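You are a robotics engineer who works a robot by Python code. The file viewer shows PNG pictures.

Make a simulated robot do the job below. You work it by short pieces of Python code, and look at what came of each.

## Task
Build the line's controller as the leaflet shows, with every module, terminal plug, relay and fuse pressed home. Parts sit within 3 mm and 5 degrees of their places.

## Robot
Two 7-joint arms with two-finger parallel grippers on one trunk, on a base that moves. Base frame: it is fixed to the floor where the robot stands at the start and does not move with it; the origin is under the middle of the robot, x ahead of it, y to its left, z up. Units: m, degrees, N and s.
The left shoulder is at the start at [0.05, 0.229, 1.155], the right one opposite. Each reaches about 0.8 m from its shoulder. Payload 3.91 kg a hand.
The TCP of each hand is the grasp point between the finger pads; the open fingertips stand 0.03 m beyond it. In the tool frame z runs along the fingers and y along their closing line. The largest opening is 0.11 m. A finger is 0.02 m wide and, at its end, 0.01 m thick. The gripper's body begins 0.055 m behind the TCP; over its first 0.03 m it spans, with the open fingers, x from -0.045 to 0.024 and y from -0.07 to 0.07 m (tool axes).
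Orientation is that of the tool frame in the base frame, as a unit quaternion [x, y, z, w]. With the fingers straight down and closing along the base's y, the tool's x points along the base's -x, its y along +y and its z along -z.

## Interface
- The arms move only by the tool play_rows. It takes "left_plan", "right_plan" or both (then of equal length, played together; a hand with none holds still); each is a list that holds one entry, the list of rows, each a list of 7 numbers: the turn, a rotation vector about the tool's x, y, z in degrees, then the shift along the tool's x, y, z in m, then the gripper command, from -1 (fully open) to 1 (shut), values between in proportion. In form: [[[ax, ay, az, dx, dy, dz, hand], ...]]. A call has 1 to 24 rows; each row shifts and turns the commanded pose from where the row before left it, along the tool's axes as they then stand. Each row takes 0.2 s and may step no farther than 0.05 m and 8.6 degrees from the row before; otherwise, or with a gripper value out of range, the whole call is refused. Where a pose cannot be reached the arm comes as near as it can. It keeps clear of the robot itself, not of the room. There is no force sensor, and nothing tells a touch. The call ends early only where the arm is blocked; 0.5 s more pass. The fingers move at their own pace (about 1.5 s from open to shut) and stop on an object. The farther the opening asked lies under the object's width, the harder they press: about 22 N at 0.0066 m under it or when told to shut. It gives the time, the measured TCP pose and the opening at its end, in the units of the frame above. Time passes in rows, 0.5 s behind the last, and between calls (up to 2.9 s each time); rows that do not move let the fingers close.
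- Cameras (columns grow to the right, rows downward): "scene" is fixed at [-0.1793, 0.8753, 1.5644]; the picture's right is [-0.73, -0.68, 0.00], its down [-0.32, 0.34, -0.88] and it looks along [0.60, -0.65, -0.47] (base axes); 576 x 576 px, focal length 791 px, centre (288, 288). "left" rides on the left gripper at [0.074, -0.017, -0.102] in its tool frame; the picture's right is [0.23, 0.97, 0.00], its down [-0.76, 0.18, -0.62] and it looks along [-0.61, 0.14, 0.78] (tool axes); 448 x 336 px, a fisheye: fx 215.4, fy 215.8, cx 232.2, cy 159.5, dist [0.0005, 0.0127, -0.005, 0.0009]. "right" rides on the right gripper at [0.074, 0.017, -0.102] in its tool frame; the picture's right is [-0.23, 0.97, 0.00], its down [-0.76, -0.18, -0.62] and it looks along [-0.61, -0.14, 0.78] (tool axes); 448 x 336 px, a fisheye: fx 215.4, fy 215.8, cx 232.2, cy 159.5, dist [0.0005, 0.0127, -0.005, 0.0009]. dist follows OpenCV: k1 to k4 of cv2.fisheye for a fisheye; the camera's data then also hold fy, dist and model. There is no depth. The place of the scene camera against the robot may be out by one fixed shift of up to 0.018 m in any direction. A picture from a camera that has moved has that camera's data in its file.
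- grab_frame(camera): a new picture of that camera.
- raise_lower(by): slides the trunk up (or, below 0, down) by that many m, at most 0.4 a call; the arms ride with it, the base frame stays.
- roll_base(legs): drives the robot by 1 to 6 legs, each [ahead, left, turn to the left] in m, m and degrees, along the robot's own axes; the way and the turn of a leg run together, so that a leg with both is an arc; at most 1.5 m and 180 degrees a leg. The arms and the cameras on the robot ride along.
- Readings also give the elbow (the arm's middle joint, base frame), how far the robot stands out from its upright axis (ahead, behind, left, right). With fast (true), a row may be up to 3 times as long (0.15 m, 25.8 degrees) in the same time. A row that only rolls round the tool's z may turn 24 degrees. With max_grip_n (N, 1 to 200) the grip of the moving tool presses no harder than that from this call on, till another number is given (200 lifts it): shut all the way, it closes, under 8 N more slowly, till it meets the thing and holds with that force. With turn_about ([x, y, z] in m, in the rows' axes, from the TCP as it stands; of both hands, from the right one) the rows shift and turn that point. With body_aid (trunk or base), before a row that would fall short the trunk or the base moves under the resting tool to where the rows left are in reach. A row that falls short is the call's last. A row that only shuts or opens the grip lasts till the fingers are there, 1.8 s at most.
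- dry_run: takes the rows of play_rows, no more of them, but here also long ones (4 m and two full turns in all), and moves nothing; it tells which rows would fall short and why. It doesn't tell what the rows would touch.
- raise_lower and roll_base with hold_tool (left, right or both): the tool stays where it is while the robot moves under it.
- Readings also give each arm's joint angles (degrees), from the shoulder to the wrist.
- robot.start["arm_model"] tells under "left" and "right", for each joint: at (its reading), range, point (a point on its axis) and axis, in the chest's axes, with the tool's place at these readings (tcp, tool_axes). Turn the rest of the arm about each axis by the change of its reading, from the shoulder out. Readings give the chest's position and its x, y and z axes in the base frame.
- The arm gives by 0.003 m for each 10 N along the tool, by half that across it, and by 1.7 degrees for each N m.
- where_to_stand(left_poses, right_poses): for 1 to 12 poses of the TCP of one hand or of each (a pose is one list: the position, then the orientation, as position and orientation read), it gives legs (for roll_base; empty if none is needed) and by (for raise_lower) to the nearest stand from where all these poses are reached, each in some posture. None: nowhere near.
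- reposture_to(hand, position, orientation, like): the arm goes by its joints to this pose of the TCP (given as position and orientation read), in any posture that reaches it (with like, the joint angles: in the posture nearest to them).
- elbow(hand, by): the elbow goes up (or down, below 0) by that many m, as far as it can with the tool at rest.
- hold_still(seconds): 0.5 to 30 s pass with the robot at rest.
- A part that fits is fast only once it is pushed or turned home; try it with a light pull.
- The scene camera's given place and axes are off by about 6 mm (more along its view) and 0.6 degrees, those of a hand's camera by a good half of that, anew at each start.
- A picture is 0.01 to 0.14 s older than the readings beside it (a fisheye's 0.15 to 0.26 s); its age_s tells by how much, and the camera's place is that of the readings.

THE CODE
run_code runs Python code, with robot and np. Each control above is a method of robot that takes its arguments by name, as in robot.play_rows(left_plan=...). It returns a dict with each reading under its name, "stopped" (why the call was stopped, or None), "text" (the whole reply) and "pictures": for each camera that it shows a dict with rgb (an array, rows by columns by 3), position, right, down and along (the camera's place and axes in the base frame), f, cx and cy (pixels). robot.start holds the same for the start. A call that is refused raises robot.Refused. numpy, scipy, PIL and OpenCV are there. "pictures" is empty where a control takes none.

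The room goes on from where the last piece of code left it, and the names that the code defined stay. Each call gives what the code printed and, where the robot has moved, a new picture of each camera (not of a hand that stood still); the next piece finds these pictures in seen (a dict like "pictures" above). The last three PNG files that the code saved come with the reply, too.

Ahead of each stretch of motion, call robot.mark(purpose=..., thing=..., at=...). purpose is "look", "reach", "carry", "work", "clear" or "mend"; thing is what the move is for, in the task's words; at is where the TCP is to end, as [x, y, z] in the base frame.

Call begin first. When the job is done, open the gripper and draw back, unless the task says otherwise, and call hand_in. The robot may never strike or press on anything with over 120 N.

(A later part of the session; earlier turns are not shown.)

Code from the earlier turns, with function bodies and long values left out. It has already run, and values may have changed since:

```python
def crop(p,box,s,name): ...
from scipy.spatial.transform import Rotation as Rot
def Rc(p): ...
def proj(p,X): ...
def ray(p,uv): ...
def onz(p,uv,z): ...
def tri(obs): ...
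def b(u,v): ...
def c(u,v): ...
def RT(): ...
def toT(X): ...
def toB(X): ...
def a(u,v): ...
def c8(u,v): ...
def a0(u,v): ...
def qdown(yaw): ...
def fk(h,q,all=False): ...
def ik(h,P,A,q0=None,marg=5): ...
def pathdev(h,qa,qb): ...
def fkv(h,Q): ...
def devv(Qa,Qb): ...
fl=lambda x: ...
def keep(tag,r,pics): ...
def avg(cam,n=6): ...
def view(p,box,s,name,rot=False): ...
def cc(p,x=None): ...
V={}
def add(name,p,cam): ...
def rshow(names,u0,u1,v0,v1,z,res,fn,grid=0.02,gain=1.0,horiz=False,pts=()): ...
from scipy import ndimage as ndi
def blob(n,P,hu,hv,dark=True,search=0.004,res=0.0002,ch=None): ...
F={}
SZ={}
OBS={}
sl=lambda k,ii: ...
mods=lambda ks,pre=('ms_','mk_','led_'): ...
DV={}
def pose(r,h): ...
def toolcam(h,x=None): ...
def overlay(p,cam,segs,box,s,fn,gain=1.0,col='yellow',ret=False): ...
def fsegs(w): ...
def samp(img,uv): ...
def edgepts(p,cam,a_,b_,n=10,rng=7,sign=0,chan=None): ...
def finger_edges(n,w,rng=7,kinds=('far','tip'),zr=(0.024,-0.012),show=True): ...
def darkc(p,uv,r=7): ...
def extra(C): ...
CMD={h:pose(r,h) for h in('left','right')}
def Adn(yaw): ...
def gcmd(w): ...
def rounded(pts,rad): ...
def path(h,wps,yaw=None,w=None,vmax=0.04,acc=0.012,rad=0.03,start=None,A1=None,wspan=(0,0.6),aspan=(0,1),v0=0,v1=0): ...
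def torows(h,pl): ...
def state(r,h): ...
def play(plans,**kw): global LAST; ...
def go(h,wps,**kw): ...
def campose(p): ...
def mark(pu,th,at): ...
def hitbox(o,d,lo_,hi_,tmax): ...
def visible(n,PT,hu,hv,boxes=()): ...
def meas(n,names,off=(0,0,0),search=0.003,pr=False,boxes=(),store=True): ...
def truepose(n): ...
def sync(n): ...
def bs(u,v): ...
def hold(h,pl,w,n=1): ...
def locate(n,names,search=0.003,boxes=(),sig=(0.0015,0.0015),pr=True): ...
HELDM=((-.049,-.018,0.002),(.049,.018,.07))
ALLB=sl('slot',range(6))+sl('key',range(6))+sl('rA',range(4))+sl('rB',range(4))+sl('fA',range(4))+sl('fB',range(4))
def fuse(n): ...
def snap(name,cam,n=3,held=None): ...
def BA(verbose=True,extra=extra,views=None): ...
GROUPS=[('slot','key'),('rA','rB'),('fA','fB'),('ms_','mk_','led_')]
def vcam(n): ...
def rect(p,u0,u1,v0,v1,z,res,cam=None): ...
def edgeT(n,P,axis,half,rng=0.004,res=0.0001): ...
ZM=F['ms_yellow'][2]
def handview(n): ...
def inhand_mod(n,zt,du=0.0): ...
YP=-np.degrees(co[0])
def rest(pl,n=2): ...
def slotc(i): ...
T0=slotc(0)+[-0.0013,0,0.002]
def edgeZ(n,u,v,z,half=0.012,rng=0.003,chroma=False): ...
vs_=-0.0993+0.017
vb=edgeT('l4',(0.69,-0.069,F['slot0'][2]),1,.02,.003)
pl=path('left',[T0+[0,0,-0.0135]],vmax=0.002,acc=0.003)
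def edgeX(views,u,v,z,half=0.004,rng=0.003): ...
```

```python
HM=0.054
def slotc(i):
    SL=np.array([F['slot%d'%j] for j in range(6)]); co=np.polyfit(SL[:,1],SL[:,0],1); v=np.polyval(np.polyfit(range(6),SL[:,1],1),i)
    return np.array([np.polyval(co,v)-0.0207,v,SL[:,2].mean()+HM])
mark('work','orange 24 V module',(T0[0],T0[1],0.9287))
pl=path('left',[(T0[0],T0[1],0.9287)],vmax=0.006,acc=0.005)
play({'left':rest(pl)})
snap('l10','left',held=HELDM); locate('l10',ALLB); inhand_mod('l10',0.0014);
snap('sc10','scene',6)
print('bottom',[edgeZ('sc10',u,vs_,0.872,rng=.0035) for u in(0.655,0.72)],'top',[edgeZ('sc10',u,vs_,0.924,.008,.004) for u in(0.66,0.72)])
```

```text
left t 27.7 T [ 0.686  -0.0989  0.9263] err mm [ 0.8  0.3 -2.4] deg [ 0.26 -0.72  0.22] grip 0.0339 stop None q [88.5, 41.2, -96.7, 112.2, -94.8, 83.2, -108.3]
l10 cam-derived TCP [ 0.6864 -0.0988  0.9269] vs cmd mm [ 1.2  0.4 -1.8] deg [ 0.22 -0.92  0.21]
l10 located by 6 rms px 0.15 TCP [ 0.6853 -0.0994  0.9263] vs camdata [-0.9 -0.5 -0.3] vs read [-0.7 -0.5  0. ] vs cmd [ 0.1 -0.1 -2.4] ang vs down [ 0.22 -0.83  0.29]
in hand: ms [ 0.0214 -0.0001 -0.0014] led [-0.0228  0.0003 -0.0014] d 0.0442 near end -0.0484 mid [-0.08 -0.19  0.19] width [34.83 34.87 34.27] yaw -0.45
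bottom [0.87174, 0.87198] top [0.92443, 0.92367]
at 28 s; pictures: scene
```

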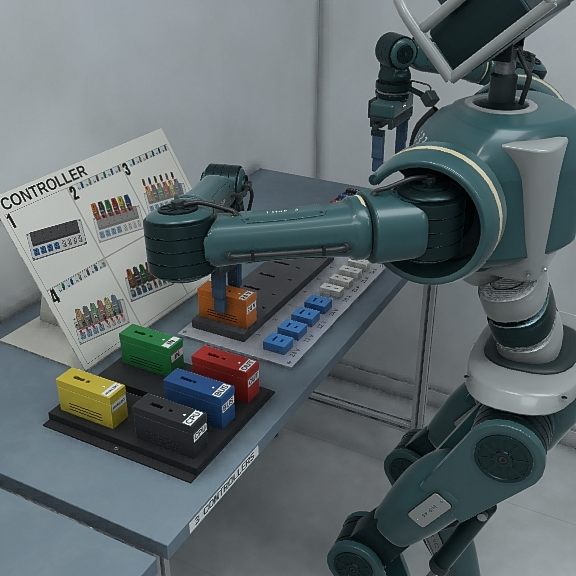

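```python
NAME={'orange':'orange 24 V module','black':'black CPU module','green':'green IN module','red':'red OUT module','yellow':'yellow ANALOG module','blue':'blue BUS module'}
ORDER=['orange','black','green','red','yellow','blue']
F['ms_blue']=F['led_blue']+[0.0441,0,0]
MK={k:F['mk_'+k][0]-(F['ms_'+k][0]-0.0196) for k in ORDER}; MK['blue']=0.0053; print(MK)
INTRAY=set(ORDER); PLACED=[]; GROUPS.append(('pms_','pmk_','pled_'))
def mbox(c_,m=0.0): return (c_-[.048+m,.017+m,HM],c_+[.048+m,.017+m,0])
def boxes(): return [mbox(F['ms_'+k]-[.0196,0,0]) for k in INTRAY]+[mbox(slotc(ORDER.index(k))) for k in PLACED]
def pfeat(ks): return [a_+k for k in ks for a_ in('pms_','pmk_','pled_') if a_+k not in('pms_blue','pmk_blue','pmk_yellow')]
def marks():
    return [f for f in ALLB if not(f[:3] in('slo','key') and ORDER[int(f[-1])] in PLACED)]+mods(INTRAY)+pfeat(PLACED)
def placed(k):
    c_=slotc(ORDER.index(k)); PLACED.append(k)
    for a_,du in(('ms_',.0196),('mk_',MK[k]),('led_',-.0245)): F['p'+a_+k]=c_+[du,0,0]; SZ['p'+a_+k]=SZ[a_+k]
INTRAY.discard('orange'); placed('orange')
cnt=[10]
def look(h,held=None,ba=True):
    cnt[0]+=1; n=h[0]+str(cnt[0]); snap(n,h,held=held); locate(n,marks(),boxes=boxes())
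    if ba: BA(verbose=False)
    return n
def release(h,thing,w,up):
    P=toT(CMD[h][0]); mark('clear',thing,(P[0],P[1],up)); play({h:hold(h,[],w)})
def fetch_mod(k,prev):
    P=toT(CMD['left'][0]); release('left',NAME[prev],0.044,0.975)
    g=F['ms_'+k]+[-0.0196,0,0.0025]; g[1]=(F['ms_'+k][1]+F['led_'+k][1])/2
    mark('reach',NAME[k],g)
    pl=path('left',[(P[0],P[1],0.99),(g[0],g[1],0.99),g],yaw=0.25,w=0.054,wspan=(.25,.6),rad=0.035,vmax=0.045,acc=0.009)
    r=play({'left':pl}); e=toT(pose(r,'left')[0])-g
    assert np.abs(e).max()<0.004,e
    r=play({'left':hold('left',[],0.0)}); assert abs(r['left_grip_width']-0.034)<0.002
    INTRAY.discard(k); n=look('left',HELDM); P,A=truepose(n); g=toT(P); zt=g[2]-F['ms_'+k][2]; print('zt',zt); CMD['left']=(P,A)
    off,yw=inhand_mod(n,zt); T0=slotc(ORDER.index(k))-off
    mark('carry',NAME[k],T0)
    pl=path('left',[g+[0,0,0.016]],vmax=0.01,acc=0.006,v1=0.01)
    pl+=path('left',[(g[0],g[1],1.014),(T0[0],T0[1],1.014),T0+[0,0,0.016]],start=pl[-1],v0=0.01,yaw=YP,vmax=0.045,acc=0.008,rad=0.04)
    play({'left':rest(pl)})
    n=look('left',HELDM); off,yw=inhand_mod(n,zt); T0=slotc(ORDER.index(k))-off; print('to go mm',np.round((T0-toT(truepose(n)[0]))*1000,1))
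    return n,T0,zt
n,T0,zt=fetch_mod('black','orange')
```

```text
{'orange': np.float64(-0.005323832642432524), 'black': np.float64(-0.003297355616282971), 'green': np.float64(-0.0010137160441917592), 'red': np.float64(0.0013800899801792443), 'yellow': np.float64(0.0033647339804154797), 'blue': 0.0053}
left t 28.6 T [ 0.6831 -0.0992  0.93  ] err mm [-2.   0.   1.3] deg [ 0.11 -0.01  0.11] grip 0.0438 stop None q [88.7, 41.2, -96.4, 111.9, -93.7, 83.8, -108.8]
left t 31.9 T [0.5809 0.2111 0.9201] err mm [-1.7  0.9  0.1] deg [ 0.34 -0.04 -0.2 ] grip 0.054 stop None q [83.7, 98.2, -93.9, 118.7, -94.5, 80.8, -159.0]
left t 32.7 T [0.5809 0.211  0.9202] err mm [-1.7  0.8  0.2] deg [ 0.34 -0.04 -0.2 ] grip 0.0335 stop None q [83.7, 98.2, -93.9, 118.7, -94.5, 80.8, -159.0]
l11 cam-derived TCP [0.5813 0.2113 0.9196] vs cmd mm [-1.3  1.1 -0.5] deg [ 0.4  -0.11 -0.25]
l11 located by 4 rms px 0.23 TCP [0.5808 0.2108 0.9205] vs camdata [-0.3 -0.3  0.6] vs read [-0.1 -0.2  0.3] vs cmd [-1.8  0.6  0.5] ang vs down [ 0.36 -0.13  0.05]
zt 0.002761018643642643
in hand: ms [ 0.0212  0.0004 -0.0028] led [-0.0229  0.0003 -0.0028] d 0.0441 near end -0.0477 mid [ 0.07  1.18 -0.1 ] width [31.19 34.37 35.27] yaw 0.16
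left t 37.0 T [ 0.6876 -0.1556  0.9435] err mm [1.9 1.6 0.6] deg [ 0.03  0.23 -0.01] grip 0.0335 stop None q [90.6, 31.1, -95.4, 107.3, -90.8, 84.9, -103.5]
l12 cam-derived TCP [ 0.6877 -0.158   0.9442] vs cmd mm [ 2.  -0.7  1.3] deg [-0.15  0.15 -0.07]
l12 located by 12 rms px 0.36 TCP [ 0.6877 -0.157   0.943 ] vs camdata [ 0.1 -0.2 -0.8] vs read [ 0.1 -1.3 -0.5] vs cmd [2.  0.3 0.1] ang vs down [-0.2   0.05  0.17]
in hand: ms [ 0.0216  0.0005 -0.0028] led [-0.0227  0.0003 -0.0028] d 0.0442 near end -0.0487 mid [0.08 0.08 0.42] width [31.15 31.17 34.08] yaw 0.28
to go mm [ -2.5  -0.4 -16.3]
at 37 s; pictures: scene, left
```

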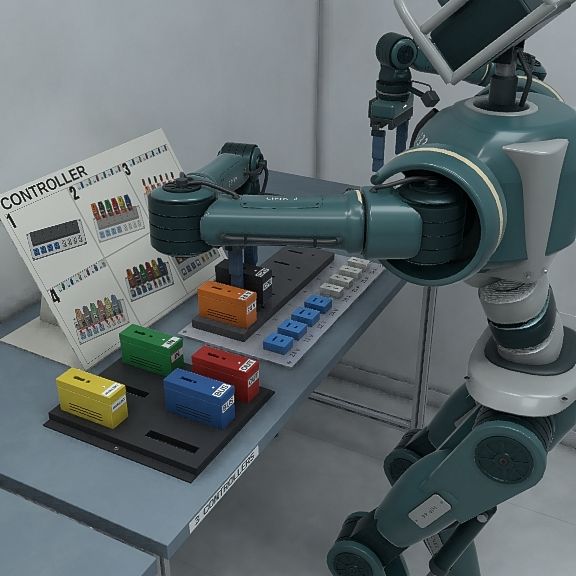

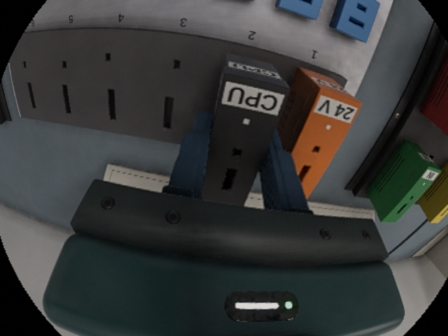

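```python
def M4(P,A): M=np.eye(4); M[:3,:3]=A; M[:3,3]=P; return M
def adj(n,PT,deg): return M4(toB(PT),Rot.from_rotvec(toB(deg),degrees=True).as_matrix()@V[n]['cmd'][1])
c2=M4(toB([0.716,0.141,0.975]),Adn(.25)); raw={}; raw['l2']=c2
s2=M4(toB([0.7191,0.1404,0.9752]),Rot.from_rotvec(toB([-0.06,0.02,-0.2]),degrees=True).as_matrix()@Adn(.25))
inv=np.linalg.inv; cm=lambda n:M4(*V[n]['cmd'])
raw['l3']=raw['l2']@inv(s2)@cm('l3'); s3=adj('l3',[0.7167,0.1412,0.9190],[0,0,0])
raw['l4']=raw['l3']@inv(s3)@cm('l4'); s4=adj('l4',[0.7094,0.0653,1.0095],[0.03,-0.21,0.08])
raw['l5']=raw['l4']@inv(s4)@cm('l5'); s5=adj('l5',[0.6853,-0.0984,0.9426],[-0.02,0.22,0.08])
for n_ in('l6','l7','l8','l9','l10','l11'): raw[n_]=raw['l5']@inv(s5)@cm(n_)
raw['l12']=raw['l11']@inv(M4(*truepose('l11')))@cm('l12')
for n_,M in raw.items():
    P,A=truepose(n_); print(n_,toT(M[:3,3]),'true-raw mm',np.round(toT(P-M[:3,3])*1000,1),'deg',np.round(toT(Rot.from_matrix(A@M[:3,:3].T).as_rotvec(degrees=True)),2),'raw ang',np.round(toT(Rot.from_matrix(M[:3,:3]@Adn(0).T).as_rotvec(degrees=True)),2))
meas(n,marks(),boxes=boxes(),pr=True,store=False); print(DV[n],[F[f] for f in pfeat(PLACED)],slotc(0))
```

```text
l2 [0.716 0.141 0.975] true-raw mm [ 2.9 -0.   1.4] deg [-0.09  0.03 -0.18] raw ang [0.   0.   0.25]
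l3 [0.7151 0.1415 0.9203] true-raw mm [ 1.7  0.3 -0.6] deg [ 0.03 -0.14 -0.05] raw ang [ 0.06 -0.02  0.4 ]
l4 [0.7067 0.0652 1.0092] true-raw mm [2.9 0.5 0.2] deg [-0.01 -0.21 -0.07] raw ang [ 0.06 -0.02  0.4 ]
l5 [ 0.6829 -0.0992  0.943 ] true-raw mm [ 2.9  1.1 -0.5] deg [-0.03 -0.    0.01] raw ang [0.03 0.19 0.29]
l6 [ 0.6828 -0.1     0.9256] true-raw mm [2.9 0.6 5. ] deg [ 0.26 -0.51  0.1 ] raw ang [ 0.05 -0.03  0.21]
l7 [ 0.6828 -0.1     0.9216] true-raw mm [2.9 1.  5.6] deg [ 0.25 -0.4   0.11] raw ang [ 0.05 -0.03  0.21]
l8 [ 0.6828 -0.1     0.9166] true-raw mm [ 3.2  1.  10.2] deg [ 0.15 -0.42  0.1 ] raw ang [ 0.05 -0.03  0.21]
l9 [ 0.6828 -0.1     0.9121] true-raw mm [ 3.   0.9 14.1] deg [ 0.19 -0.81  0.11] raw ang [ 0.05 -0.03  0.21]
l10 [ 0.6828 -0.1001  0.9291] true-raw mm [ 3.1  1.  -2.8] deg [ 0.19 -0.78  0.11] raw ang [ 0.05 -0.03  0.21]
l11 [0.58   0.2094 0.9207] true-raw mm [ 1.3  1.6 -0.4] deg [ 0.29 -0.09 -0.26] raw ang [ 0.05 -0.03  0.29]
l12 [ 0.6862 -0.1582  0.945 ] true-raw mm [ 1.7  1.3 -1.6] deg [ 0.13  0.08 -0.27] raw ang [-0.29  0.09  0.43]
l12 slot2 [ 0.7083 -0.215   0.8703] [ 0.3 -0.1] 42
l12 slot3 [ 0.7081 -0.2729  0.8703] [-0.3 -0.1] 46
l12 slot4 [ 0.7087 -0.3308  0.8703] [-0.3  0. ] 46
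l12 slot5 [ 0.7087 -0.3886  0.8703] [-0.2  0.1] 44
l12 key2 [ 0.661  -0.2118  0.8703] [-0.1  0.3] 37
l12 key3 [ 0.6613 -0.2759  0.8703] [-0.4  0.1] 47
l12 key4 [ 0.6708 -0.3281  0.8703] [-0.3 -0. ] 44
l12 rA0 [ 0.5842 -0.0788  0.8703] [-0.3  0.7] 100
l12 ms_green [0.7386 0.0731 0.9177] [0.5 1.6] 67
l12 mk_green [0.7183 0.0731 0.9177] [0.8 1.8] 54
l12 led_green [0.6946 0.074  0.9177] [0.6 3. ] 66
l12 pmk_orange [ 0.682  -0.0986  0.9247] [0.1 0.5] 124
l12 pled_orange [ 0.663  -0.0983  0.9247] [0.1 0.5] 106
[ 0.0003 -0.0004 -0.0014 -0.0001 -0.0001  0.0005] [array([ 0.7061, -0.0992,  0.9241]), array([ 0.6819, -0.0991,  0.9247]), array([ 0.6629, -0.0988,  0.9247])] [ 0.687  -0.099   0.9243]
at 37 s; pictures: none, as the robot has not moved
```

```python
_vis=visible
def visible(n,PT,hu,hv,boxes=()):
    if V[n]['cam']!='scene':
        d=toT(V[n]['position'])-PT; ang=np.degrees(np.arctan2(np.hypot(d[0],d[1]),d[2]))
        if ang>(42 if (hu==hv==0.002) else 56): return False
    return _vis(n,PT,hu,hv,boxes)
for (n_,f) in list(OBS):
    if n_ in('l11','l12','l5') and not visible(n_,F[f],*SZ[f][:2]): OBS.pop((n_,f))
for (n_,f) in list(OBS):
    if n_ in('l6','l7','l8','l9','l10'): OBS.pop((n_,f))
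BA(); print(slotc(1))
def seat(h,thing,n,T0,yaw,pre=0.011,first=-0.002,press=-0.0095,pull=0.0025,entered=0.0058,held=None,tol=0.0015):
    sync(n); mark('carry',thing,T0)
    pl=path(h,[T0+[0,0,pre],T0+[0,0,first]],yaw=yaw,rad=0.003,vmax=0.004,acc=0.003,aspan=(0,.3))
    r=play({h:pl}); z=toT(pose(r,h)[0])[2]-T0[2]; print('above seat',round(z*1000,1))
    if z>entered: print('NOT ENTERED'); return False
    mark('work',thing,T0)
    r=play({h:rest(path(h,[T0+[0,0,press]],vmax=0.003,acc=0.003),1)}); z1=toT(pose(r,h)[0])[2]; print('above seat',round((z1-T0[2])*1000,1))
    if z1-T0[2]>tol: print('NOT HOME'); return False
    r=play({h:rest(path(h,[(T0[0],T0[1],min(z1,T0[2]+.0005)+pull)],vmax=0.006,acc=0.005),1)}); z2=toT(pose(r,h)[0])[2]; print('rise in pull',round((z2-z1)*1000,1))
    return z2-z1<0.0012
off,yw=inhand_mod(n,zt); T0=slotc(1)-off
ok=seat('left',NAME['black'],n,T0,YP); print(ok)
n=look('left',HELDM,ba=False); off,_=inhand_mod(n,zt); print('module vs seat mm',np.round((toT(truepose(n)[0])+off-slotc(1))*1000,1))
```

```text
scene [-0.17  0.27  0.11] [4.4 5.5 7. ]
left [-0.39 -0.02  0.13] [-1.9 -3.   0.2]
right [-0.07  0.31 -0.31] [-1.9  0.4  0.8]
l1 30 rms 0.11 max 0.41 slot2 (array([-0.02, -0.05, -0.05]), array([-1. , -0.1,  0.6]))
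l0 17 rms 0.15 max 0.6 led_green (array([ 0.03, -0.  ,  0.  ]), array([ 0.1, -0.3, -0.2]))
r1 21 rms 0.05 max 0.16 key2 (array([ 0.01, -0.08,  0.06]), array([0.3, 0.1, 0.8]))
sc 35 rms 0.11 max 0.3 led_green 
l2 7 rms 0.02 max 0.03 led_green (array([0.  , 0.  , 0.01]), array([ 0.6,  0.7, -1.5]))
l3 4 rms 0.06 max 0.1 ms_green (array([-0.01, -0.02, -0.02]), array([-0.1, -0. ,  0.1]))
l4 8 rms 0.06 max 0.13 mk_yellow (array([-0.01,  0.03,  0.  ]), array([0.2, 0. , 0.1]))
l5 7 rms 0.22 max 0.73 slot1 (array([ 0.  , -0.04,  0.  ]), array([ 0.1,  0.2, -0. ]))
l11 2 rms 0.06 max 0.1 mk_red (array([-0.  , -0.03, -0.04]), array([-0.2,  0.1, -0.3]))
[ 0.6867 -0.1573  0.9239]
in hand: ms [ 0.0215  0.0005 -0.0028] led [-0.0227  0.0003 -0.0028] d 0.0442 near end -0.0487 mid [0.09 0.08 0.41] width [31.15 31.18 34.07] yaw 0.25
sync left [ 0.6879 -0.157   0.9434] shift mm [2.1 0.3 0.5] deg [-0.16  0.18 -0.  ]
left t 38.6 T [ 0.6834 -0.1579  0.9372] err mm [-1.5 -0.2 12.5] deg [-0.01 -0.11 -0.01] grip 0.0338 stop None q [89.7, 30.8, -95.8, 107.7, -92.0, 84.4, -102.9]
above seat 10.5
NOT ENTERED
False
l13 cam-derived TCP [ 0.6831 -0.1581  0.9378] vs cmd mm [-1.8 -0.5 13.1] deg [-0.   -0.22  0.11]
l13 located by 10 rms px 0.43 TCP [ 0.6836 -0.1585  0.9369] vs camdata [ 0.4 -0.5 -0.6] vs read [ 0.3 -0.7 -0.3] vs cmd [-1.3 -0.9 12.2] ang vs down [-0.01 -0.11  0.12]
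in hand: ms [ 0.0215  0.0004 -0.0028] led [-0.0227  0.0003 -0.0028] d 0.0442 near end -0.0486 mid [ 0.09 -1.13 -0.24] width [31.15 33.6  35.36] yaw 0.15
module vs seat mm [-1.3 -0.9 10.2]
at 39 s; pictures: scene, left
```

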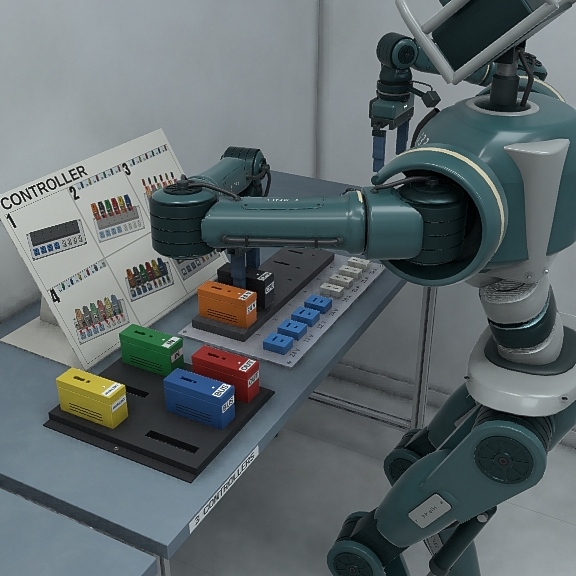

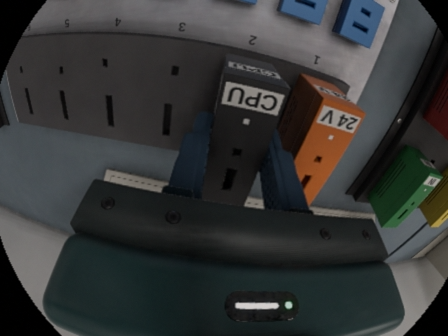

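```python
mark('mend',NAME['black'],T0+[0,0,.012])
play({'left':rest(path('left',[T0+[0.0005,0.0004,0.0122]],vmax=0.006,acc=0.005))})
n=look('left',HELDM,ba=False); off,_=inhand_mod(n,zt); print('module vs seat mm',np.round((toT(truepose(n)[0])+off-slotc(1))*1000,1))
meas(n,marks(),boxes=boxes(),pr=True);
```

```text
left t 39.9 T [ 0.6847 -0.1574  0.9387] err mm [-0.7 -0.1 -0.2] deg [-0.2   0.26 -0.01] grip 0.0336 stop None q [90.0, 31.1, -95.5, 107.7, -91.5, 84.7, -103.1]
l14 cam-derived TCP [ 0.6856 -0.1573  0.9396] vs cmd mm [ 0.2 -0.1  0.7] deg [-0.05  0.07  0.05]
l14 located by 10 rms px 0.36 TCP [ 0.6856 -0.1576  0.9386] vs camdata [ 0.5 -0.3 -0.6] vs read [ 0.9 -0.3 -0.1] vs cmd [ 0.2 -0.4 -0.3] ang vs down [-0.08  0.19  0.1 ]
in hand: ms [ 0.0216  0.0005 -0.0028] led [-0.0226  0.0003 -0.0028] d 0.0443 near end -0.0487 mid [ 0.11 -1.08  0.46] width [31.19 33.66 34.04] yaw 0.2
module vs seat mm [ 0.8  0.  11.9]
l14 slot2 [ 0.7082 -0.215   0.8699] [0.8 0.3] 47
l14 slot3 [ 0.7084 -0.2735  0.8699] [ 0.7 -0.3] 48
l14 slot4 [ 0.7081 -0.3315  0.8699] [-0.2 -0.2] 48
l14 slot5 [ 0.7088 -0.3896  0.8699] [ 1.  -0.2] 47
l14 key2 [ 0.6604 -0.2124  0.8699] [0.  0.1] 43
l14 key3 [ 0.6609 -0.2767  0.8699] [-0.1 -0.3] 50
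l14 key4 [ 0.6701 -0.3288  0.8699] [-0.3 -0.3] 46
l14 rA0 [ 0.5832 -0.0786  0.8699] [-0.8  1.1] 109
l14 pmk_orange [ 0.6813 -0.0987  0.9247] [-0.6  0.4] 126
l14 pled_orange [ 0.6623 -0.0983  0.9247] [-0.6  0.4] 113
at 40 s; pictures: scene
```

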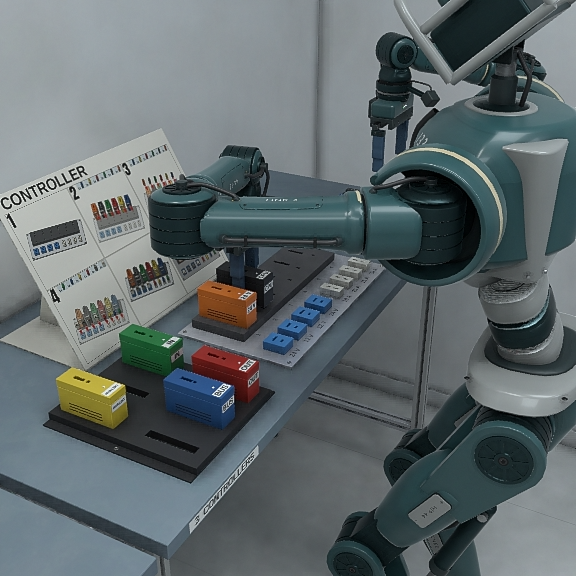

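```python
def zof(r,h): return toT(pose(r,h)[0])[2]
def lower(h,n,d,dz,**kw):
    """shift the aim by d (u,v) and go to true height dz (absolute T z)"""
    P=toT(CMD[h][0]); return play({h:path(h,[(P[0]+d[0],P[1]+d[1],dz)],**{**dict(vmax=0.003,acc=0.003),**kw})})
def home(h,thing,T0,press=-0.0095,pull=0.0025,tol=0.0015):
    P=toT(CMD[h][0]); mark('work',thing,T0)
    r=play({h:rest(path(h,[(P[0],P[1],T0[2]+press)],vmax=0.004,acc=0.003),1)}); z1=zof(r,h); print('above seat',round((z1-T0[2])*1000,1))
    if z1-T0[2]>tol: print('NOT HOME'); return False
    r=play({h:rest(path(h,[(P[0],P[1],min(z1,T0[2]+.0005)+pull)],vmax=0.006,acc=0.005),1)}); z2=zof(r,h); print('rise in pull',round((z2-z1)*1000,1))
    return z2-z1<0.0012
mark('carry',NAME['black'],T0)
r=lower('left',n,(0,0),T0[2]+0.0055); z=zof(r,'left')-T0[2]; print('above seat',z)
if z<0.008: print(home('left',NAME['black'],T0))
n=look('left',HELDM,ba=False); off,_=inhand_mod(n,zt); print('module vs seat mm',np.round((toT(truepose(n)[0])+off-slotc(1))*1000,1))
```

```text
left t 40.9 T [ 0.6863 -0.1564  0.9361] err mm [0.9 0.8 3.9] deg [ 0.   -0.   -0.01] grip 0.0336 stop None q [89.6, 31.0, -95.8, 107.7, -92.2, 84.4, -103.0]
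above seat 0.00939728565162845
l15 cam-derived TCP [ 0.6861 -0.1566  0.936 ] vs cmd mm [0.7 0.6 3.8] deg [ 0.16 -0.12 -0.01]
l15 located by 10 rms px 0.38 TCP [ 0.6854 -0.1575  0.9356] vs camdata [-0.8 -1.  -0.5] vs read [-0.9 -1.1 -0.5] vs cmd [-0.  -0.3  3.4] ang vs down [ 0.09 -0.01  0.14]
in hand: ms [ 0.0215  0.0004 -0.0028] led [-0.0227  0.0003 -0.0028] d 0.0442 near end -0.0487 mid [ 0.1  -1.04  0.47] width [31.19 33.77 34.  ] yaw 0.17
module vs seat mm [0.5 0.1 8.9]
at 41 s; pictures: scene, left
```

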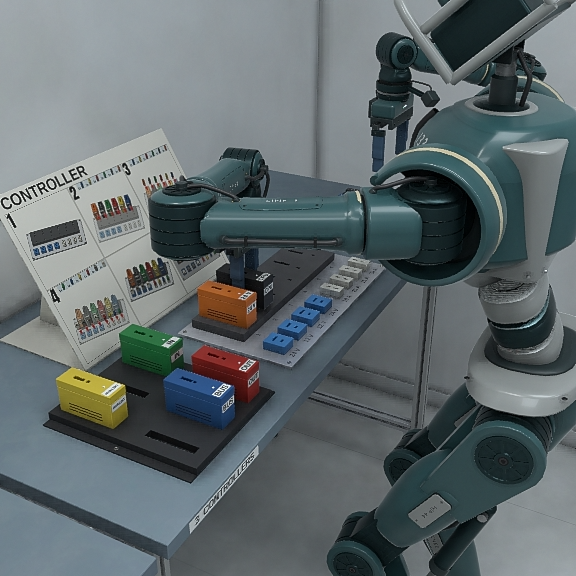

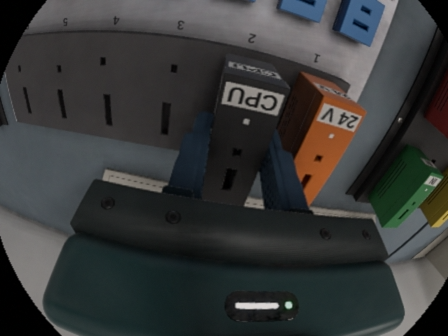

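```python
print(home('left',NAME['black'],T0))
n=look('left',HELDM,ba=False); off,_=inhand_mod(n,zt); print('module vs seat mm',np.round((toT(truepose(n)[0])+off-slotc(1))*1000,1))
```

```text
left t 42.1 T [ 0.6851 -0.1574  0.9283] err mm [-0.3 -0.1 11.1] deg [0.24 0.09 0.11] grip 0.0336 stop None q [88.7, 30.7, -96.4, 107.0, -93.2, 83.8, -103.2]
above seat 1.6
NOT HOME
False
l16 cam-derived TCP [ 0.6863 -0.1571  0.9263] vs cmd mm [0.9 0.1 9.1] deg [ 0.13 -0.19  0.09]
l16 located by 9 rms px 0.3 TCP [ 0.686  -0.1575  0.9268] vs camdata [ 0.2 -0.3 -0.5] vs read [ 0.8 -0.2 -1.5] vs cmd [ 0.6 -0.3  9.6] ang vs down [ 0.18 -0.06  0.19]
in hand: ms [ 0.0218  0.0005 -0.0028] led [-0.0227  0.0003 -0.0028] d 0.0444 near end -0.0488 mid [ 0.11 -1.08  0.3 ] width [31.19 33.6  34.25] yaw 0.25
module vs seat mm [1.2 0.1 0.1]
at 42 s; pictures: scene, left
```

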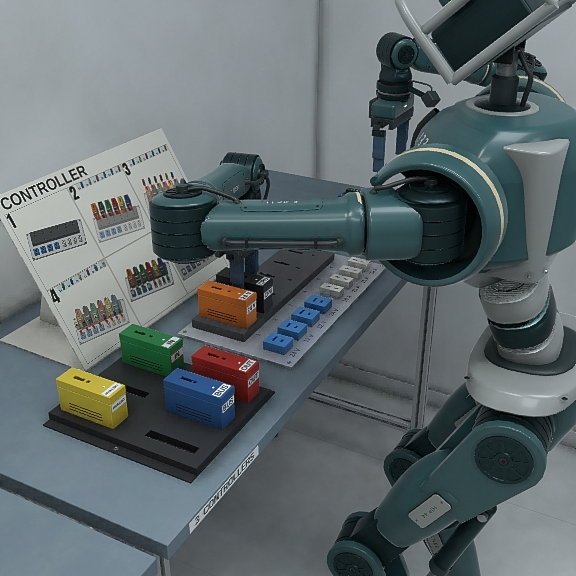

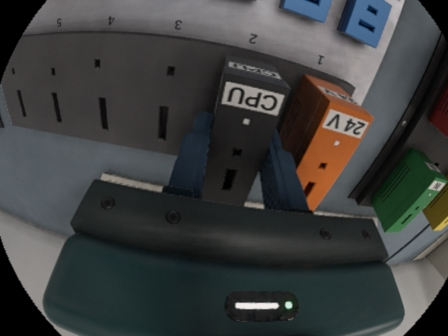

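```python
def pulltest(h,n,held,pull=0.0025):
    P=toT(CMD[h][0]); z1=toT(truepose(n)[0])[2]
    play({h:rest(path(h,[(P[0],P[1],z1+pull)],vmax=0.007,acc=0.007),1)}); n2=look(h,held,ba=False); z2=toT(truepose(n2)[0])[2]
    print('rise in pull mm',round((z2-z1)*1000,1)); return z2-z1<0.001
assert pulltest('left',n,HELDM)
placed('black')
UB=0.0005
def fetch_mod(k,prev):
    P=toT(CMD['left'][0]); release('left',NAME[prev],0.044,0.975)
    g=F['ms_'+k]+[-0.0196,0,0.0025]; g[1]=(F['ms_'+k][1]+F['led_'+k][1])/2
    mark('reach',NAME[k],g)
    pl=path('left',[(P[0],P[1],0.99),(g[0],g[1],0.99),g],yaw=0.25,w=0.054,wspan=(.25,.6),rad=0.035,vmax=0.045,acc=0.009)
    r=play({'left':pl}); e=toT(pose(r,'left')[0])-g
    assert np.abs(e).max()<0.004,e
    r=play({'left':hold('left',[],0.0)}); assert abs(r['left_grip_width']-0.034)<0.002
    INTRAY.discard(k); n=look('left',HELDM,ba=False); P,A=truepose(n); g=toT(P); zt=g[2]-F['ms_'+k][2]; print('zt',zt); CMD['left']=((P+CMD['left'][0])/2,CMD['left'][1])
    off,yw=inhand_mod(n,zt); T0=slotc(ORDER.index(k))-off+[UB,0,0]; g=toT(CMD['left'][0])
    mark('carry',NAME[k],T0)
    pl=path('left',[g+[0,0,0.016]],vmax=0.01,acc=0.006,v1=0.01)
    pl+=path('left',[(g[0],g[1],1.014),(T0[0],T0[1],1.014),T0+[0,0,0.0145]],start=pl[-1],v0=0.01,yaw=YP,vmax=0.045,acc=0.007,rad=0.04)
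    play({'left':rest(pl)})
    n=look('left',HELDM); off,yw=inhand_mod(n,zt); T0=slotc(ORDER.index(k))-off+[UB,0,0]; print('to go mm',np.round((T0-toT(truepose(n)[0]))*1000,1))
    return n,T0,zt
n,T0,zt=fetch_mod('green','black')
```

```text
left t 43.0 T [ 0.6851 -0.1574  0.9283] err mm [-0.3 -0.1 -1. ] deg [0.24 0.09 0.11] grip 0.0336 stop None q [88.8, 30.8, -96.3, 107.5, -93.2, 83.8, -102.9]
l17 cam-derived TCP [ 0.6863 -0.1571  0.9263] vs cmd mm [ 0.9  0.1 -3. ] deg [ 0.11 -0.19  0.08]
l17 located by 9 rms px 0.3 TCP [ 0.6859 -0.1575  0.9268] vs camdata [ 0.2 -0.3 -0.5] vs read [ 0.8 -0.2 -1.5] vs cmd [ 0.5 -0.3 -2.5] ang vs down [ 0.18 -0.05  0.17]
rise in pull mm 0.0
left t 44.2 T [ 0.6843 -0.1572  0.9307] err mm [-1.1  0.1  1.4] deg [0.24 0.09 0.11] grip 0.0438 stop None q [89.0, 30.8, -96.2, 107.6, -92.9, 84.0, -102.8]
left t 47.3 T [0.7181 0.0725 0.9194] err mm [-0.3  1.5 -0.4] deg [0.03 0.23 0.25] grip 0.0538 stop None q [88.0, 62.4, -96.9, 103.5, -92.8, 81.9, -138.1]
left t 48.0 T [0.7181 0.0726 0.9193] err mm [-0.2  1.6 -0.5] deg [0.03 0.23 0.25] grip 0.0338 stop None q [88.0, 62.4, -96.9, 103.5, -92.9, 81.9, -138.1]
l18 cam-derived TCP [0.7192 0.0704 0.9193] vs cmd mm [ 0.8 -0.6 -0.5] deg [0.08 0.08 0.24]
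Traceback (most recent call last):
  File "code45", line 17, in fetch_mod
    INTRAY.discard(k); n=look('left',HELDM,ba=False); P,A=truepose(n); g=toT(P); zt=g[2]-F['ms_'+k][2]; print('zt',zt); CMD['left']=((P+CMD['left'][0])/2,CMD['left'][1])
                         ~~~~^^^^^^^^^^^^^^^^^^^^^^^
  File "code39", line 18, in look
    cnt[0]+=1; n=h[0]+str(cnt[0]); snap(n,h,held=held); locate(n,marks(),boxes=boxes())
                                                        ~~~~~~^^^^^^^^^^^^^^^^^^^^^^^^^
  File "code24", line 4, in locate
    X=toB(np.array([F[f] for f in fs])); uv=np.array([OBS[(n,f)] for f in fs])
  File "code3", line 5, in toB
    def toB(X): return np.array(X)@RT().T
                       ~~~~~~~~~~~^~~~~~~
ValueError: matmul: Input operand 1 has a mismatch in its core dimension 0, with gufunc signature (n?,k),(k,m?)->(n?,m?) (size 3 is different from 0)
at 48 s; pictures: scene, left
```

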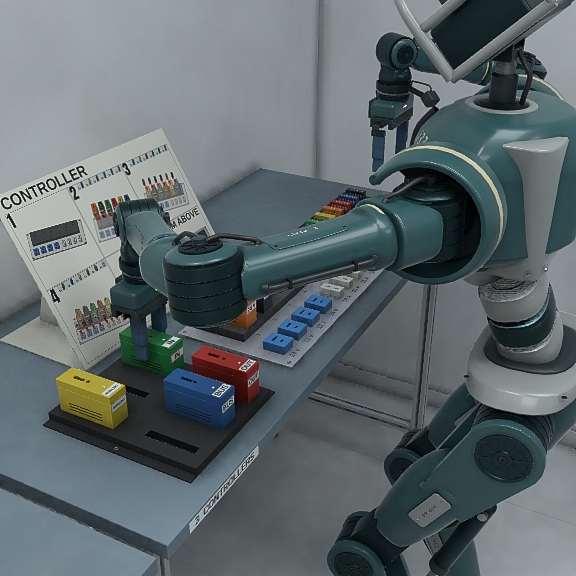

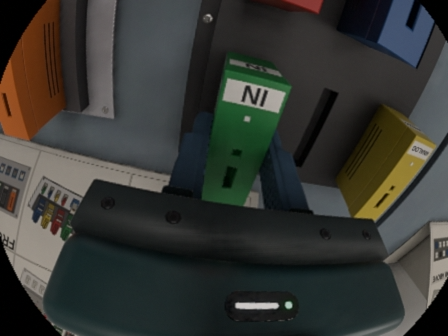

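```python
_locate=locate
def locate(n,names,**kw):
    if len(meas(n,names,boxes=kw.get('boxes',())))==0: DV[n]=np.zeros(6); print(n,'no landmarks'); return truepose(n)
    return _locate(n,names,**kw)
def carry_mod(k):
    INTRAY.add(k); n=look('left',None,ba=False); INTRAY.discard(k)
    for key in [x for x in OBS if x[0]==n]: OBS.pop(key)
    P,A=truepose(n); g=toT(P); zt=g[2]-F['ms_'+k][2]; print('zt',zt); CMD['left']=((P+CMD['left'][0])/2,CMD['left'][1])
    off,yw=inhand_mod(n,zt); T0=slotc(ORDER.index(k))-off+[UB,0,0]; g=toT(CMD['left'][0])
    mark('carry',NAME[k],T0)
    pl=path('left',[g+[0,0,0.016]],vmax=0.01,acc=0.006,v1=0.01)
    pl+=path('left',[(g[0],g[1],1.014),(T0[0],T0[1],1.014),T0+[0,0,0.0145]],start=pl[-1],v0=0.01,yaw=YP,vmax=0.045,acc=0.007,rad=0.04)
    play({'left':rest(pl)})
    n=look('left',HELDM); off,yw=inhand_mod(n,zt); T0=slotc(ORDER.index(k))-off+[UB,0,0]; print('to go mm',np.round((T0-toT(truepose(n)[0]))*1000,1))
    return n,T0,zt
def fetch_mod(k,prev):
    P=toT(CMD['left'][0]); release('left',NAME[prev],0.044,0.975)
    g=F['ms_'+k]+[-0.0196,0,0.0025]; g[1]=(F['ms_'+k][1]+F['led_'+k][1])/2
    mark('reach',NAME[k],g)
    pl=path('left',[(P[0],P[1],0.99),(g[0],g[1],0.99),g],yaw=0.25,w=0.054,wspan=(.25,.6),rad=0.035,vmax=0.045,acc=0.009)
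    r=play({'left':pl}); e=toT(pose(r,'left')[0])-g
    assert np.abs(e).max()<0.004,e
    r=play({'left':hold('left',[],0.0)}); assert abs(r['left_grip_width']-0.034)<0.002
    return carry_mod(k)
n,T0,zt=carry_mod('green')
```

```text
l19 cam-derived TCP [0.7192 0.0704 0.9193] vs cmd mm [ 0.8 -0.6 -0.5] deg [0.08 0.08 0.24]
l19 located by 3 rms px 0.15 TCP [0.7185 0.0708 0.9197] vs camdata [-0.2 -0.7  0.4] vs read [ 0.4 -1.7  0.4] vs cmd [ 0.1 -0.1 -0.1] ang vs down [0.06 0.12 0.54]
zt 0.0024176836770444243
in hand: ms [ 0.0196 -0.     -0.0024] led [-0.0245  0.0003 -0.0024] d 0.0441 near end -0.0482 mid [-1.   -0.82  0.26] width [33.33 33.63 34.04] yaw -0.37
left t 52.1 T [ 0.6866 -0.2171  0.9413] err mm [-0.8 -1.7  0.4] deg [0.03 0.23 0.33] grip 0.0338 stop None q [90.2, 20.4, -95.4, 101.0, -90.7, 84.8, -98.7]
l20 cam-derived TCP [ 0.6872 -0.2158  0.9409] vs cmd mm [-0.2 -0.4  0. ] deg [0.06 0.04 0.53]
l20 located by 14 rms px 0.41 TCP [ 0.6872 -0.2164  0.9408] vs camdata [ 0.2  0.  -0.2] vs read [ 0.6  0.6 -0.5] vs cmd [-0.2 -1.  -0. ] ang vs down [-0.13 -0.02  0.51]
in hand: ms [ 0.0199  0.     -0.0024] led [-0.0245  0.0003 -0.0024] d 0.0444 near end -0.0487 mid [-1.   -0.26  0.28] width [33.39 35.07 34.14] yaw -0.39
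to go mm [  0.1   1.2 -14.5]
at 52 s; pictures: scene, left
```

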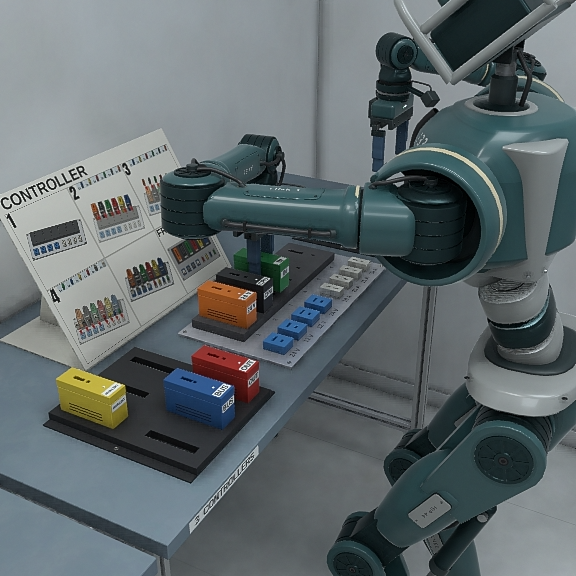

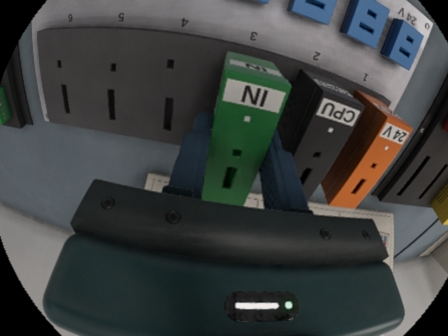

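```python
def insert(h,thing,n,T0,held,pre=0.0118,first=0.001,blocked=0.0087,press=-0.0095,tol=0.0009,pull=0.0025,dyaw=0,check=None):
    P,A=truepose(n); CMD[h]=(P,CMD[h][1]); mark('carry',thing,T0)
    A1=Rot.from_euler('z',dyaw,degrees=True).as_matrix()@CMD[h][1]
    pl=path(h,[T0+[0,0,pre]],vmax=0.002,acc=0.004,v1=0.002,A1=A1)
    pl+=path(h,[T0+[0,0,first]],start=pl[-1],vmax=0.003,acc=0.003,v0=0.001)
    r=play({h:pl}); z=zof(r,h)-T0[2]; print('above seat',round(z*1000,1))
    if z>blocked-0.001:
        n=look(h,held,ba=False); e=toT(truepose(n)[0])-T0; print('error mm',np.round(e*1000,1))
        if e[2]>blocked: print('NOT ENTERED'); return False,n
    return finish(h,thing,T0,held,press,tol,pull,check)
def finish(h,thing,T0,held,press=-0.0095,tol=0.0009,pull=0.0025,check=None):
    mark('work',thing,T0); P=toT(CMD[h][0])
    play({h:rest(path(h,[(P[0],P[1],T0[2]+press)],vmax=0.004,acc=0.003),1)})
    n=look(h,held,ba=False); e=toT(truepose(n)[0])-T0; print('pressed; TCP vs seat mm',np.round(e*1000,1))
    if check: check(n)
    if e[2]>tol: print('NOT HOME'); return False,n
    return pulltest(h,n,held,pull),n
ok,n=insert('left',NAME['green'],n,T0,HELDM,check=lambda n:inhand_mod(n,zt)); print(ok)
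```

```text
left t 53.8 T [ 0.6874 -0.2145  0.9318] err mm [-0.   0.7  3.8] deg [-0.13 -0.1   0.11] grip 0.0338 stop None q [89.3, 20.6, -96.0, 101.0, -91.9, 83.9, -99.0]
above seat 4.8
left t 54.9 T [ 0.6887 -0.2146  0.9258] err mm [1.3 0.6 8.3] deg [ 0.23 -0.03  0.22] grip 0.0338 stop None q [88.8, 20.3, -96.4, 100.4, -92.3, 83.6, -99.2]
l21 cam-derived TCP [ 0.6881 -0.2164  0.9269] vs cmd mm [ 0.7 -1.2  9.4] deg [ 0.06 -0.19  0.17]
l21 located by 11 rms px 0.21 TCP [ 0.6877 -0.2152  0.9271] vs camdata [-0.7  0.3  0.8] vs read [-1.  -0.6  1.3] vs cmd [ 0.3 -0.   9.6] ang vs down [ 0.07 -0.11  0.44]
pressed; TCP vs seat mm [ 0.3 -0.   0.1]
in hand: ms [ 0.0198 -0.     -0.0024] led [-0.0245  0.0003 -0.0024] d 0.0443 near end -0.0486 mid [-0.97 -0.17  0.3 ] width [33.28 35.26 34.18] yaw -0.45
left t 55.8 T [ 0.6887 -0.2144  0.9259] err mm [ 1.3  0.8 -3.7] deg [-0.11  0.01  0.33] grip 0.0338 stop None q [88.9, 20.6, -96.3, 101.1, -92.4, 83.6, -98.9]
l22 cam-derived TCP [ 0.688  -0.2162  0.9268] vs cmd mm [ 0.6 -1.  -2.8] deg [-0.08 -0.21  0.19]
l22 located by 11 rms px 0.21 TCP [ 0.6877 -0.215   0.9271] vs camdata [-0.7  0.3  0.7] vs read [-1.1 -0.6  1.2] vs cmd [ 0.3  0.2 -2.5] ang vs down [-0.05 -0.09  0.45]
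rise in pull mm -0.0
True
at 56 s; pictures: scene, left
```

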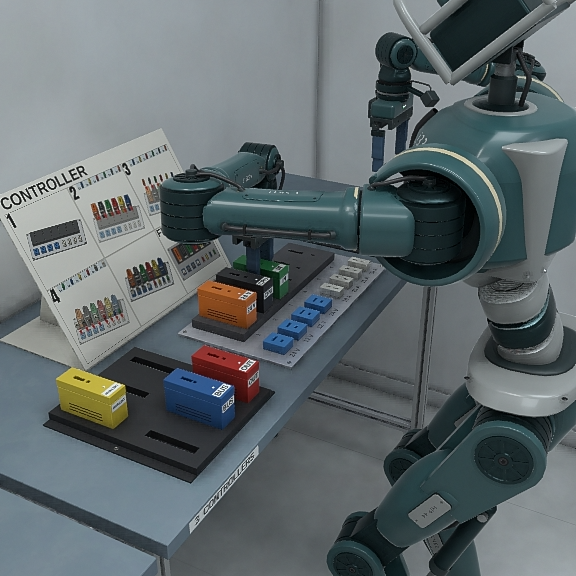

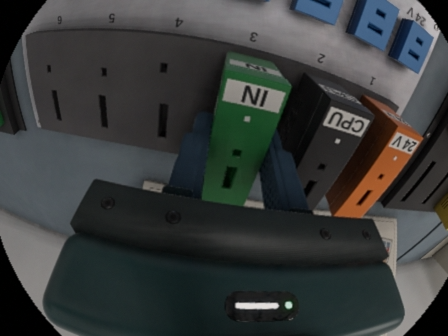

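```python
placed('green'); UB=0.0007
n,T0,zt=fetch_mod('red','green')
```

```text
left t 56.5 T [ 0.686  -0.2136  0.931 ] err mm [-1.5  1.6  1.4] deg [-0.11  0.01  0.33] grip 0.0439 stop None q [89.1, 20.7, -96.1, 101.3, -92.1, 83.8, -98.7]
left t 60.3 T [0.5813 0.0697 0.921 ] err mm [-2.2 -0.6  0.8] deg [ 0.07 -0.36  0.14] grip 0.0541 stop None q [84.2, 82.3, -96.5, 133.5, -99.2, 81.5, -127.6]
left t 61.1 T [0.5814 0.0697 0.9211] err mm [-2.1 -0.6  0.9] deg [ 0.07 -0.36  0.14] grip 0.0338 stop None q [84.2, 82.3, -96.5, 133.5, -99.2, 81.5, -127.7]
l23 cam-derived TCP [0.5821 0.0689 0.922 ] vs cmd mm [-1.4 -1.4  1.8] deg [ 0.05 -0.37  0.13]
l23 located by 7 rms px 0.25 TCP [0.5816 0.0702 0.9217] vs camdata [-0.2  0.9  0.1] vs read [0.2 0.4 0.6] vs cmd [-1.9 -0.1  1.4] ang vs down [ 0.05 -0.4   0.46]
zt 0.0039283541392938215
in hand: ms [ 0.021   0.     -0.0039] led [-0.0226  0.0004 -0.0039] d 0.0436 near end -0.0479 mid [-0.78 -0.04  0.37] width [33.41 35.36 34.44] yaw -0.51
left t 65.4 T [ 0.687  -0.2724  0.9418] err mm [ 0.6  0.8 -1.2] deg [ 0.07 -0.36  0.22] grip 0.0338 stop None q [91.1, 10.0, -96.4, 93.2, -89.5, 83.8, -96.4]
l24 cam-derived TCP [ 0.6876 -0.2725  0.9421] vs cmd mm [ 1.3  0.7 -0.9] deg [ 0.05 -0.39  0.34]
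l24 located by 12 rms px 0.32 TCP [ 0.6867 -0.2734  0.9418] vs camdata [-0.6 -1.  -0.1] vs read [-0.3 -1.   0. ] vs cmd [ 0.3 -0.2 -1.2] ang vs down [ 0.12 -0.38  0.41]
in hand: ms [ 0.0215 -0.     -0.0039] led [-0.0226  0.0004 -0.0039] d 0.0441 near end -0.0487 mid [-0.96 -0.04  0.37] width [33.52 35.37 34.47] yaw -0.55
to go mm [ -0.8   0.1 -13.3]
at 65 s; pictures: scene, left
```

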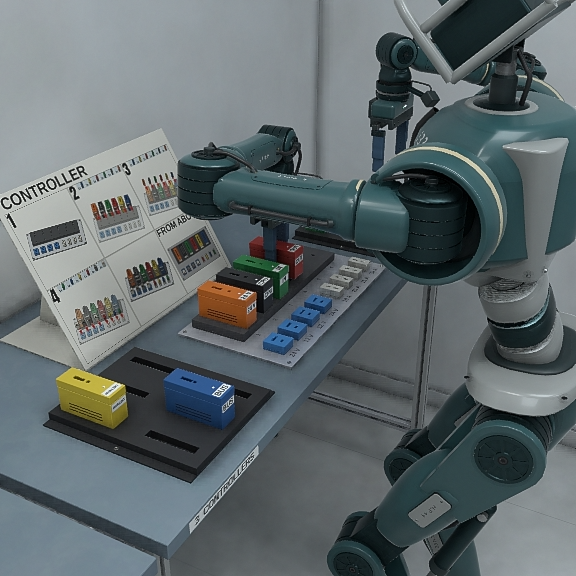

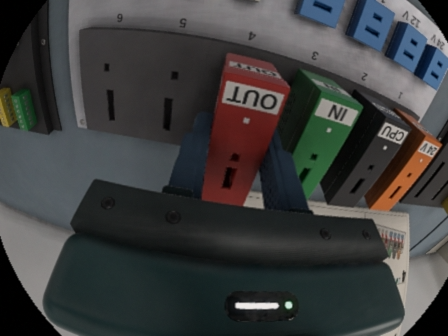

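```python
ok,n=insert('left',NAME['red'],n,T0+[0.0003,0,0],HELDM,check=lambda n:inhand_mod(n,zt)); print(ok)
if ok:
    placed('red'); n,T0,zt=fetch_mod('yellow','red')
```

```text
left t 66.9 T [ 0.6869 -0.2736  0.9355] err mm [ 0.3 -0.5  6.1] deg [ 0.2  -0.26  0.22] grip 0.0338 stop None q [90.3, 9.9, -97.0, 93.0, -90.3, 83.1, -96.4]
above seat 7.1
left t 68.0 T [ 0.6863 -0.2734  0.9284] err mm [-0.3 -0.3  9.5] deg [ 0.07 -0.36  0.22] grip 0.0338 stop None q [89.7, 9.8, -97.4, 92.7, -90.9, 82.5, -96.6]
l25 cam-derived TCP [ 0.6869 -0.2724  0.9267] vs cmd mm [0.3 0.7 7.8] deg [-0.03 -0.42  0.22]
l25 located by 10 rms px 0.11 TCP [ 0.6871 -0.2732  0.9277] vs camdata [ 0.5 -0.3  0.1] vs read [ 0.8  0.2 -0.7] vs cmd [ 0.5 -0.1  8.8] ang vs down [ 0.03 -0.36  0.36]
pressed; TCP vs seat mm [ 0.5 -0.1 -0.7]
in hand: ms [ 0.0216 -0.     -0.0039] led [-0.0226  0.0005 -0.0039] d 0.0443 near end -0.0487 mid [-0.94 -0.05  0.33] width [33.56 35.47 34.58] yaw -0.69
left t 68.9 T [ 0.6863 -0.2735  0.9284] err mm [-0.3 -0.4 -1.8] deg [ 0.07 -0.36  0.22] grip 0.0338 stop None q [89.9, 9.9, -97.4, 93.2, -90.9, 82.6, -96.2]
l26 cam-derived TCP [ 0.6869 -0.2724  0.9267] vs cmd mm [ 0.3  0.7 -3.4] deg [ 0.01 -0.42  0.23]
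l26 located by 10 rms px 0.1 TCP [ 0.687  -0.2731  0.9277] vs camdata [ 0.5 -0.2  0.1] vs read [ 0.8  0.4 -0.7] vs cmd [ 0.4 -0.1 -2.5] ang vs down [ 0.02 -0.38  0.38]
rise in pull mm -0.0
True
left t 70.2 T [ 0.6865 -0.2737  0.931 ] err mm [-0.1 -0.6  0.8] deg [-0.21  0.14  0.22] grip 0.0436 stop None q [89.9, 10.0, -97.0, 92.9, -90.3, 82.8, -96.6]
left t 74.4 T [0.7161 0.2126 0.9202] err mm [-1.3  1.1 -0. ] deg [-0.34  0.04  0.14] grip 0.0541 stop None q [86.7, 74.0, -95.5, 90.5, -90.7, 81.2, -163.0]
left t 75.1 T [0.7162 0.2125 0.9201] err mm [-1.2  1.  -0.1] deg [-0.34  0.04  0.14] grip 0.0337 stop None q [86.6, 74.0, -95.5, 90.5, -90.7, 81.2, -163.0]
l27 cam-derived TCP [0.7164 0.2114 0.921 ] vs cmd mm [-1.  -0.1  0.8] deg [-0.26 -0.09  0.2 ]
l27 located by 2 rms px 0.08 TCP [0.7158 0.2117 0.9203] vs camdata [-0.5 -0.2 -0.3] vs read [-0.4 -0.8  0.2] vs cmd [-1.6  0.2  0. ] ang vs down [-0.29 -0.05  0.44]
zt 0.0025238588178142507
in hand: ms [ 0.0212 -0.0004 -0.0025] led [-0.0228  0.0002 -0.0025] d 0.044 near end -0.0481 mid [-0.01 -0.    0.09] width [34.37 34.28 34.19] yaw -0.75
left t 80.3 T [ 0.6872 -0.3304  0.9417] err mm [0.3 0.3 0.2] deg [-0.01 -0.11  0.22] grip 0.0337 stop None q [91.3, -0.6, -96.8, 82.7, -87.9, 83.3, -96.5]
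left t 80.5 T [ 0.6872 -0.3304  0.9419] err mm [0.3 0.3 0.4] deg [-0.01 -0.11  0.22] grip 0.0337 stop None q [91.3, -0.6, -96.8, 82.7, -87.9, 83.4, -96.5]
l28 cam-derived TCP [ 0.6883 -0.3302  0.9418] vs cmd mm [1.5 0.5 0.3] deg [-0.05 -0.17  0.15]
l28 located by 10 rms px 0.32 TCP [ 0.6869 -0.3308  0.941 ] vs camdata [-0.8 -0.5 -0.9] vs read [-0.3 -0.4 -0.9] vs cmd [ 0.1 -0.1 -0.5] ang vs down [ 0.04 -0.19  0.3 ]
in hand: ms [ 0.0214 -0.0002 -0.0025] led [-0.0228  0.0002 -0.0025] d 0.0442 near end -0.0483 mid [-0.14 -0.17  0.09] width [34.82 34.85 34.27] yaw -0.47
to go mm [ -0.6  -0.1 -14.2]
at 81 s; pictures: scene, left
```

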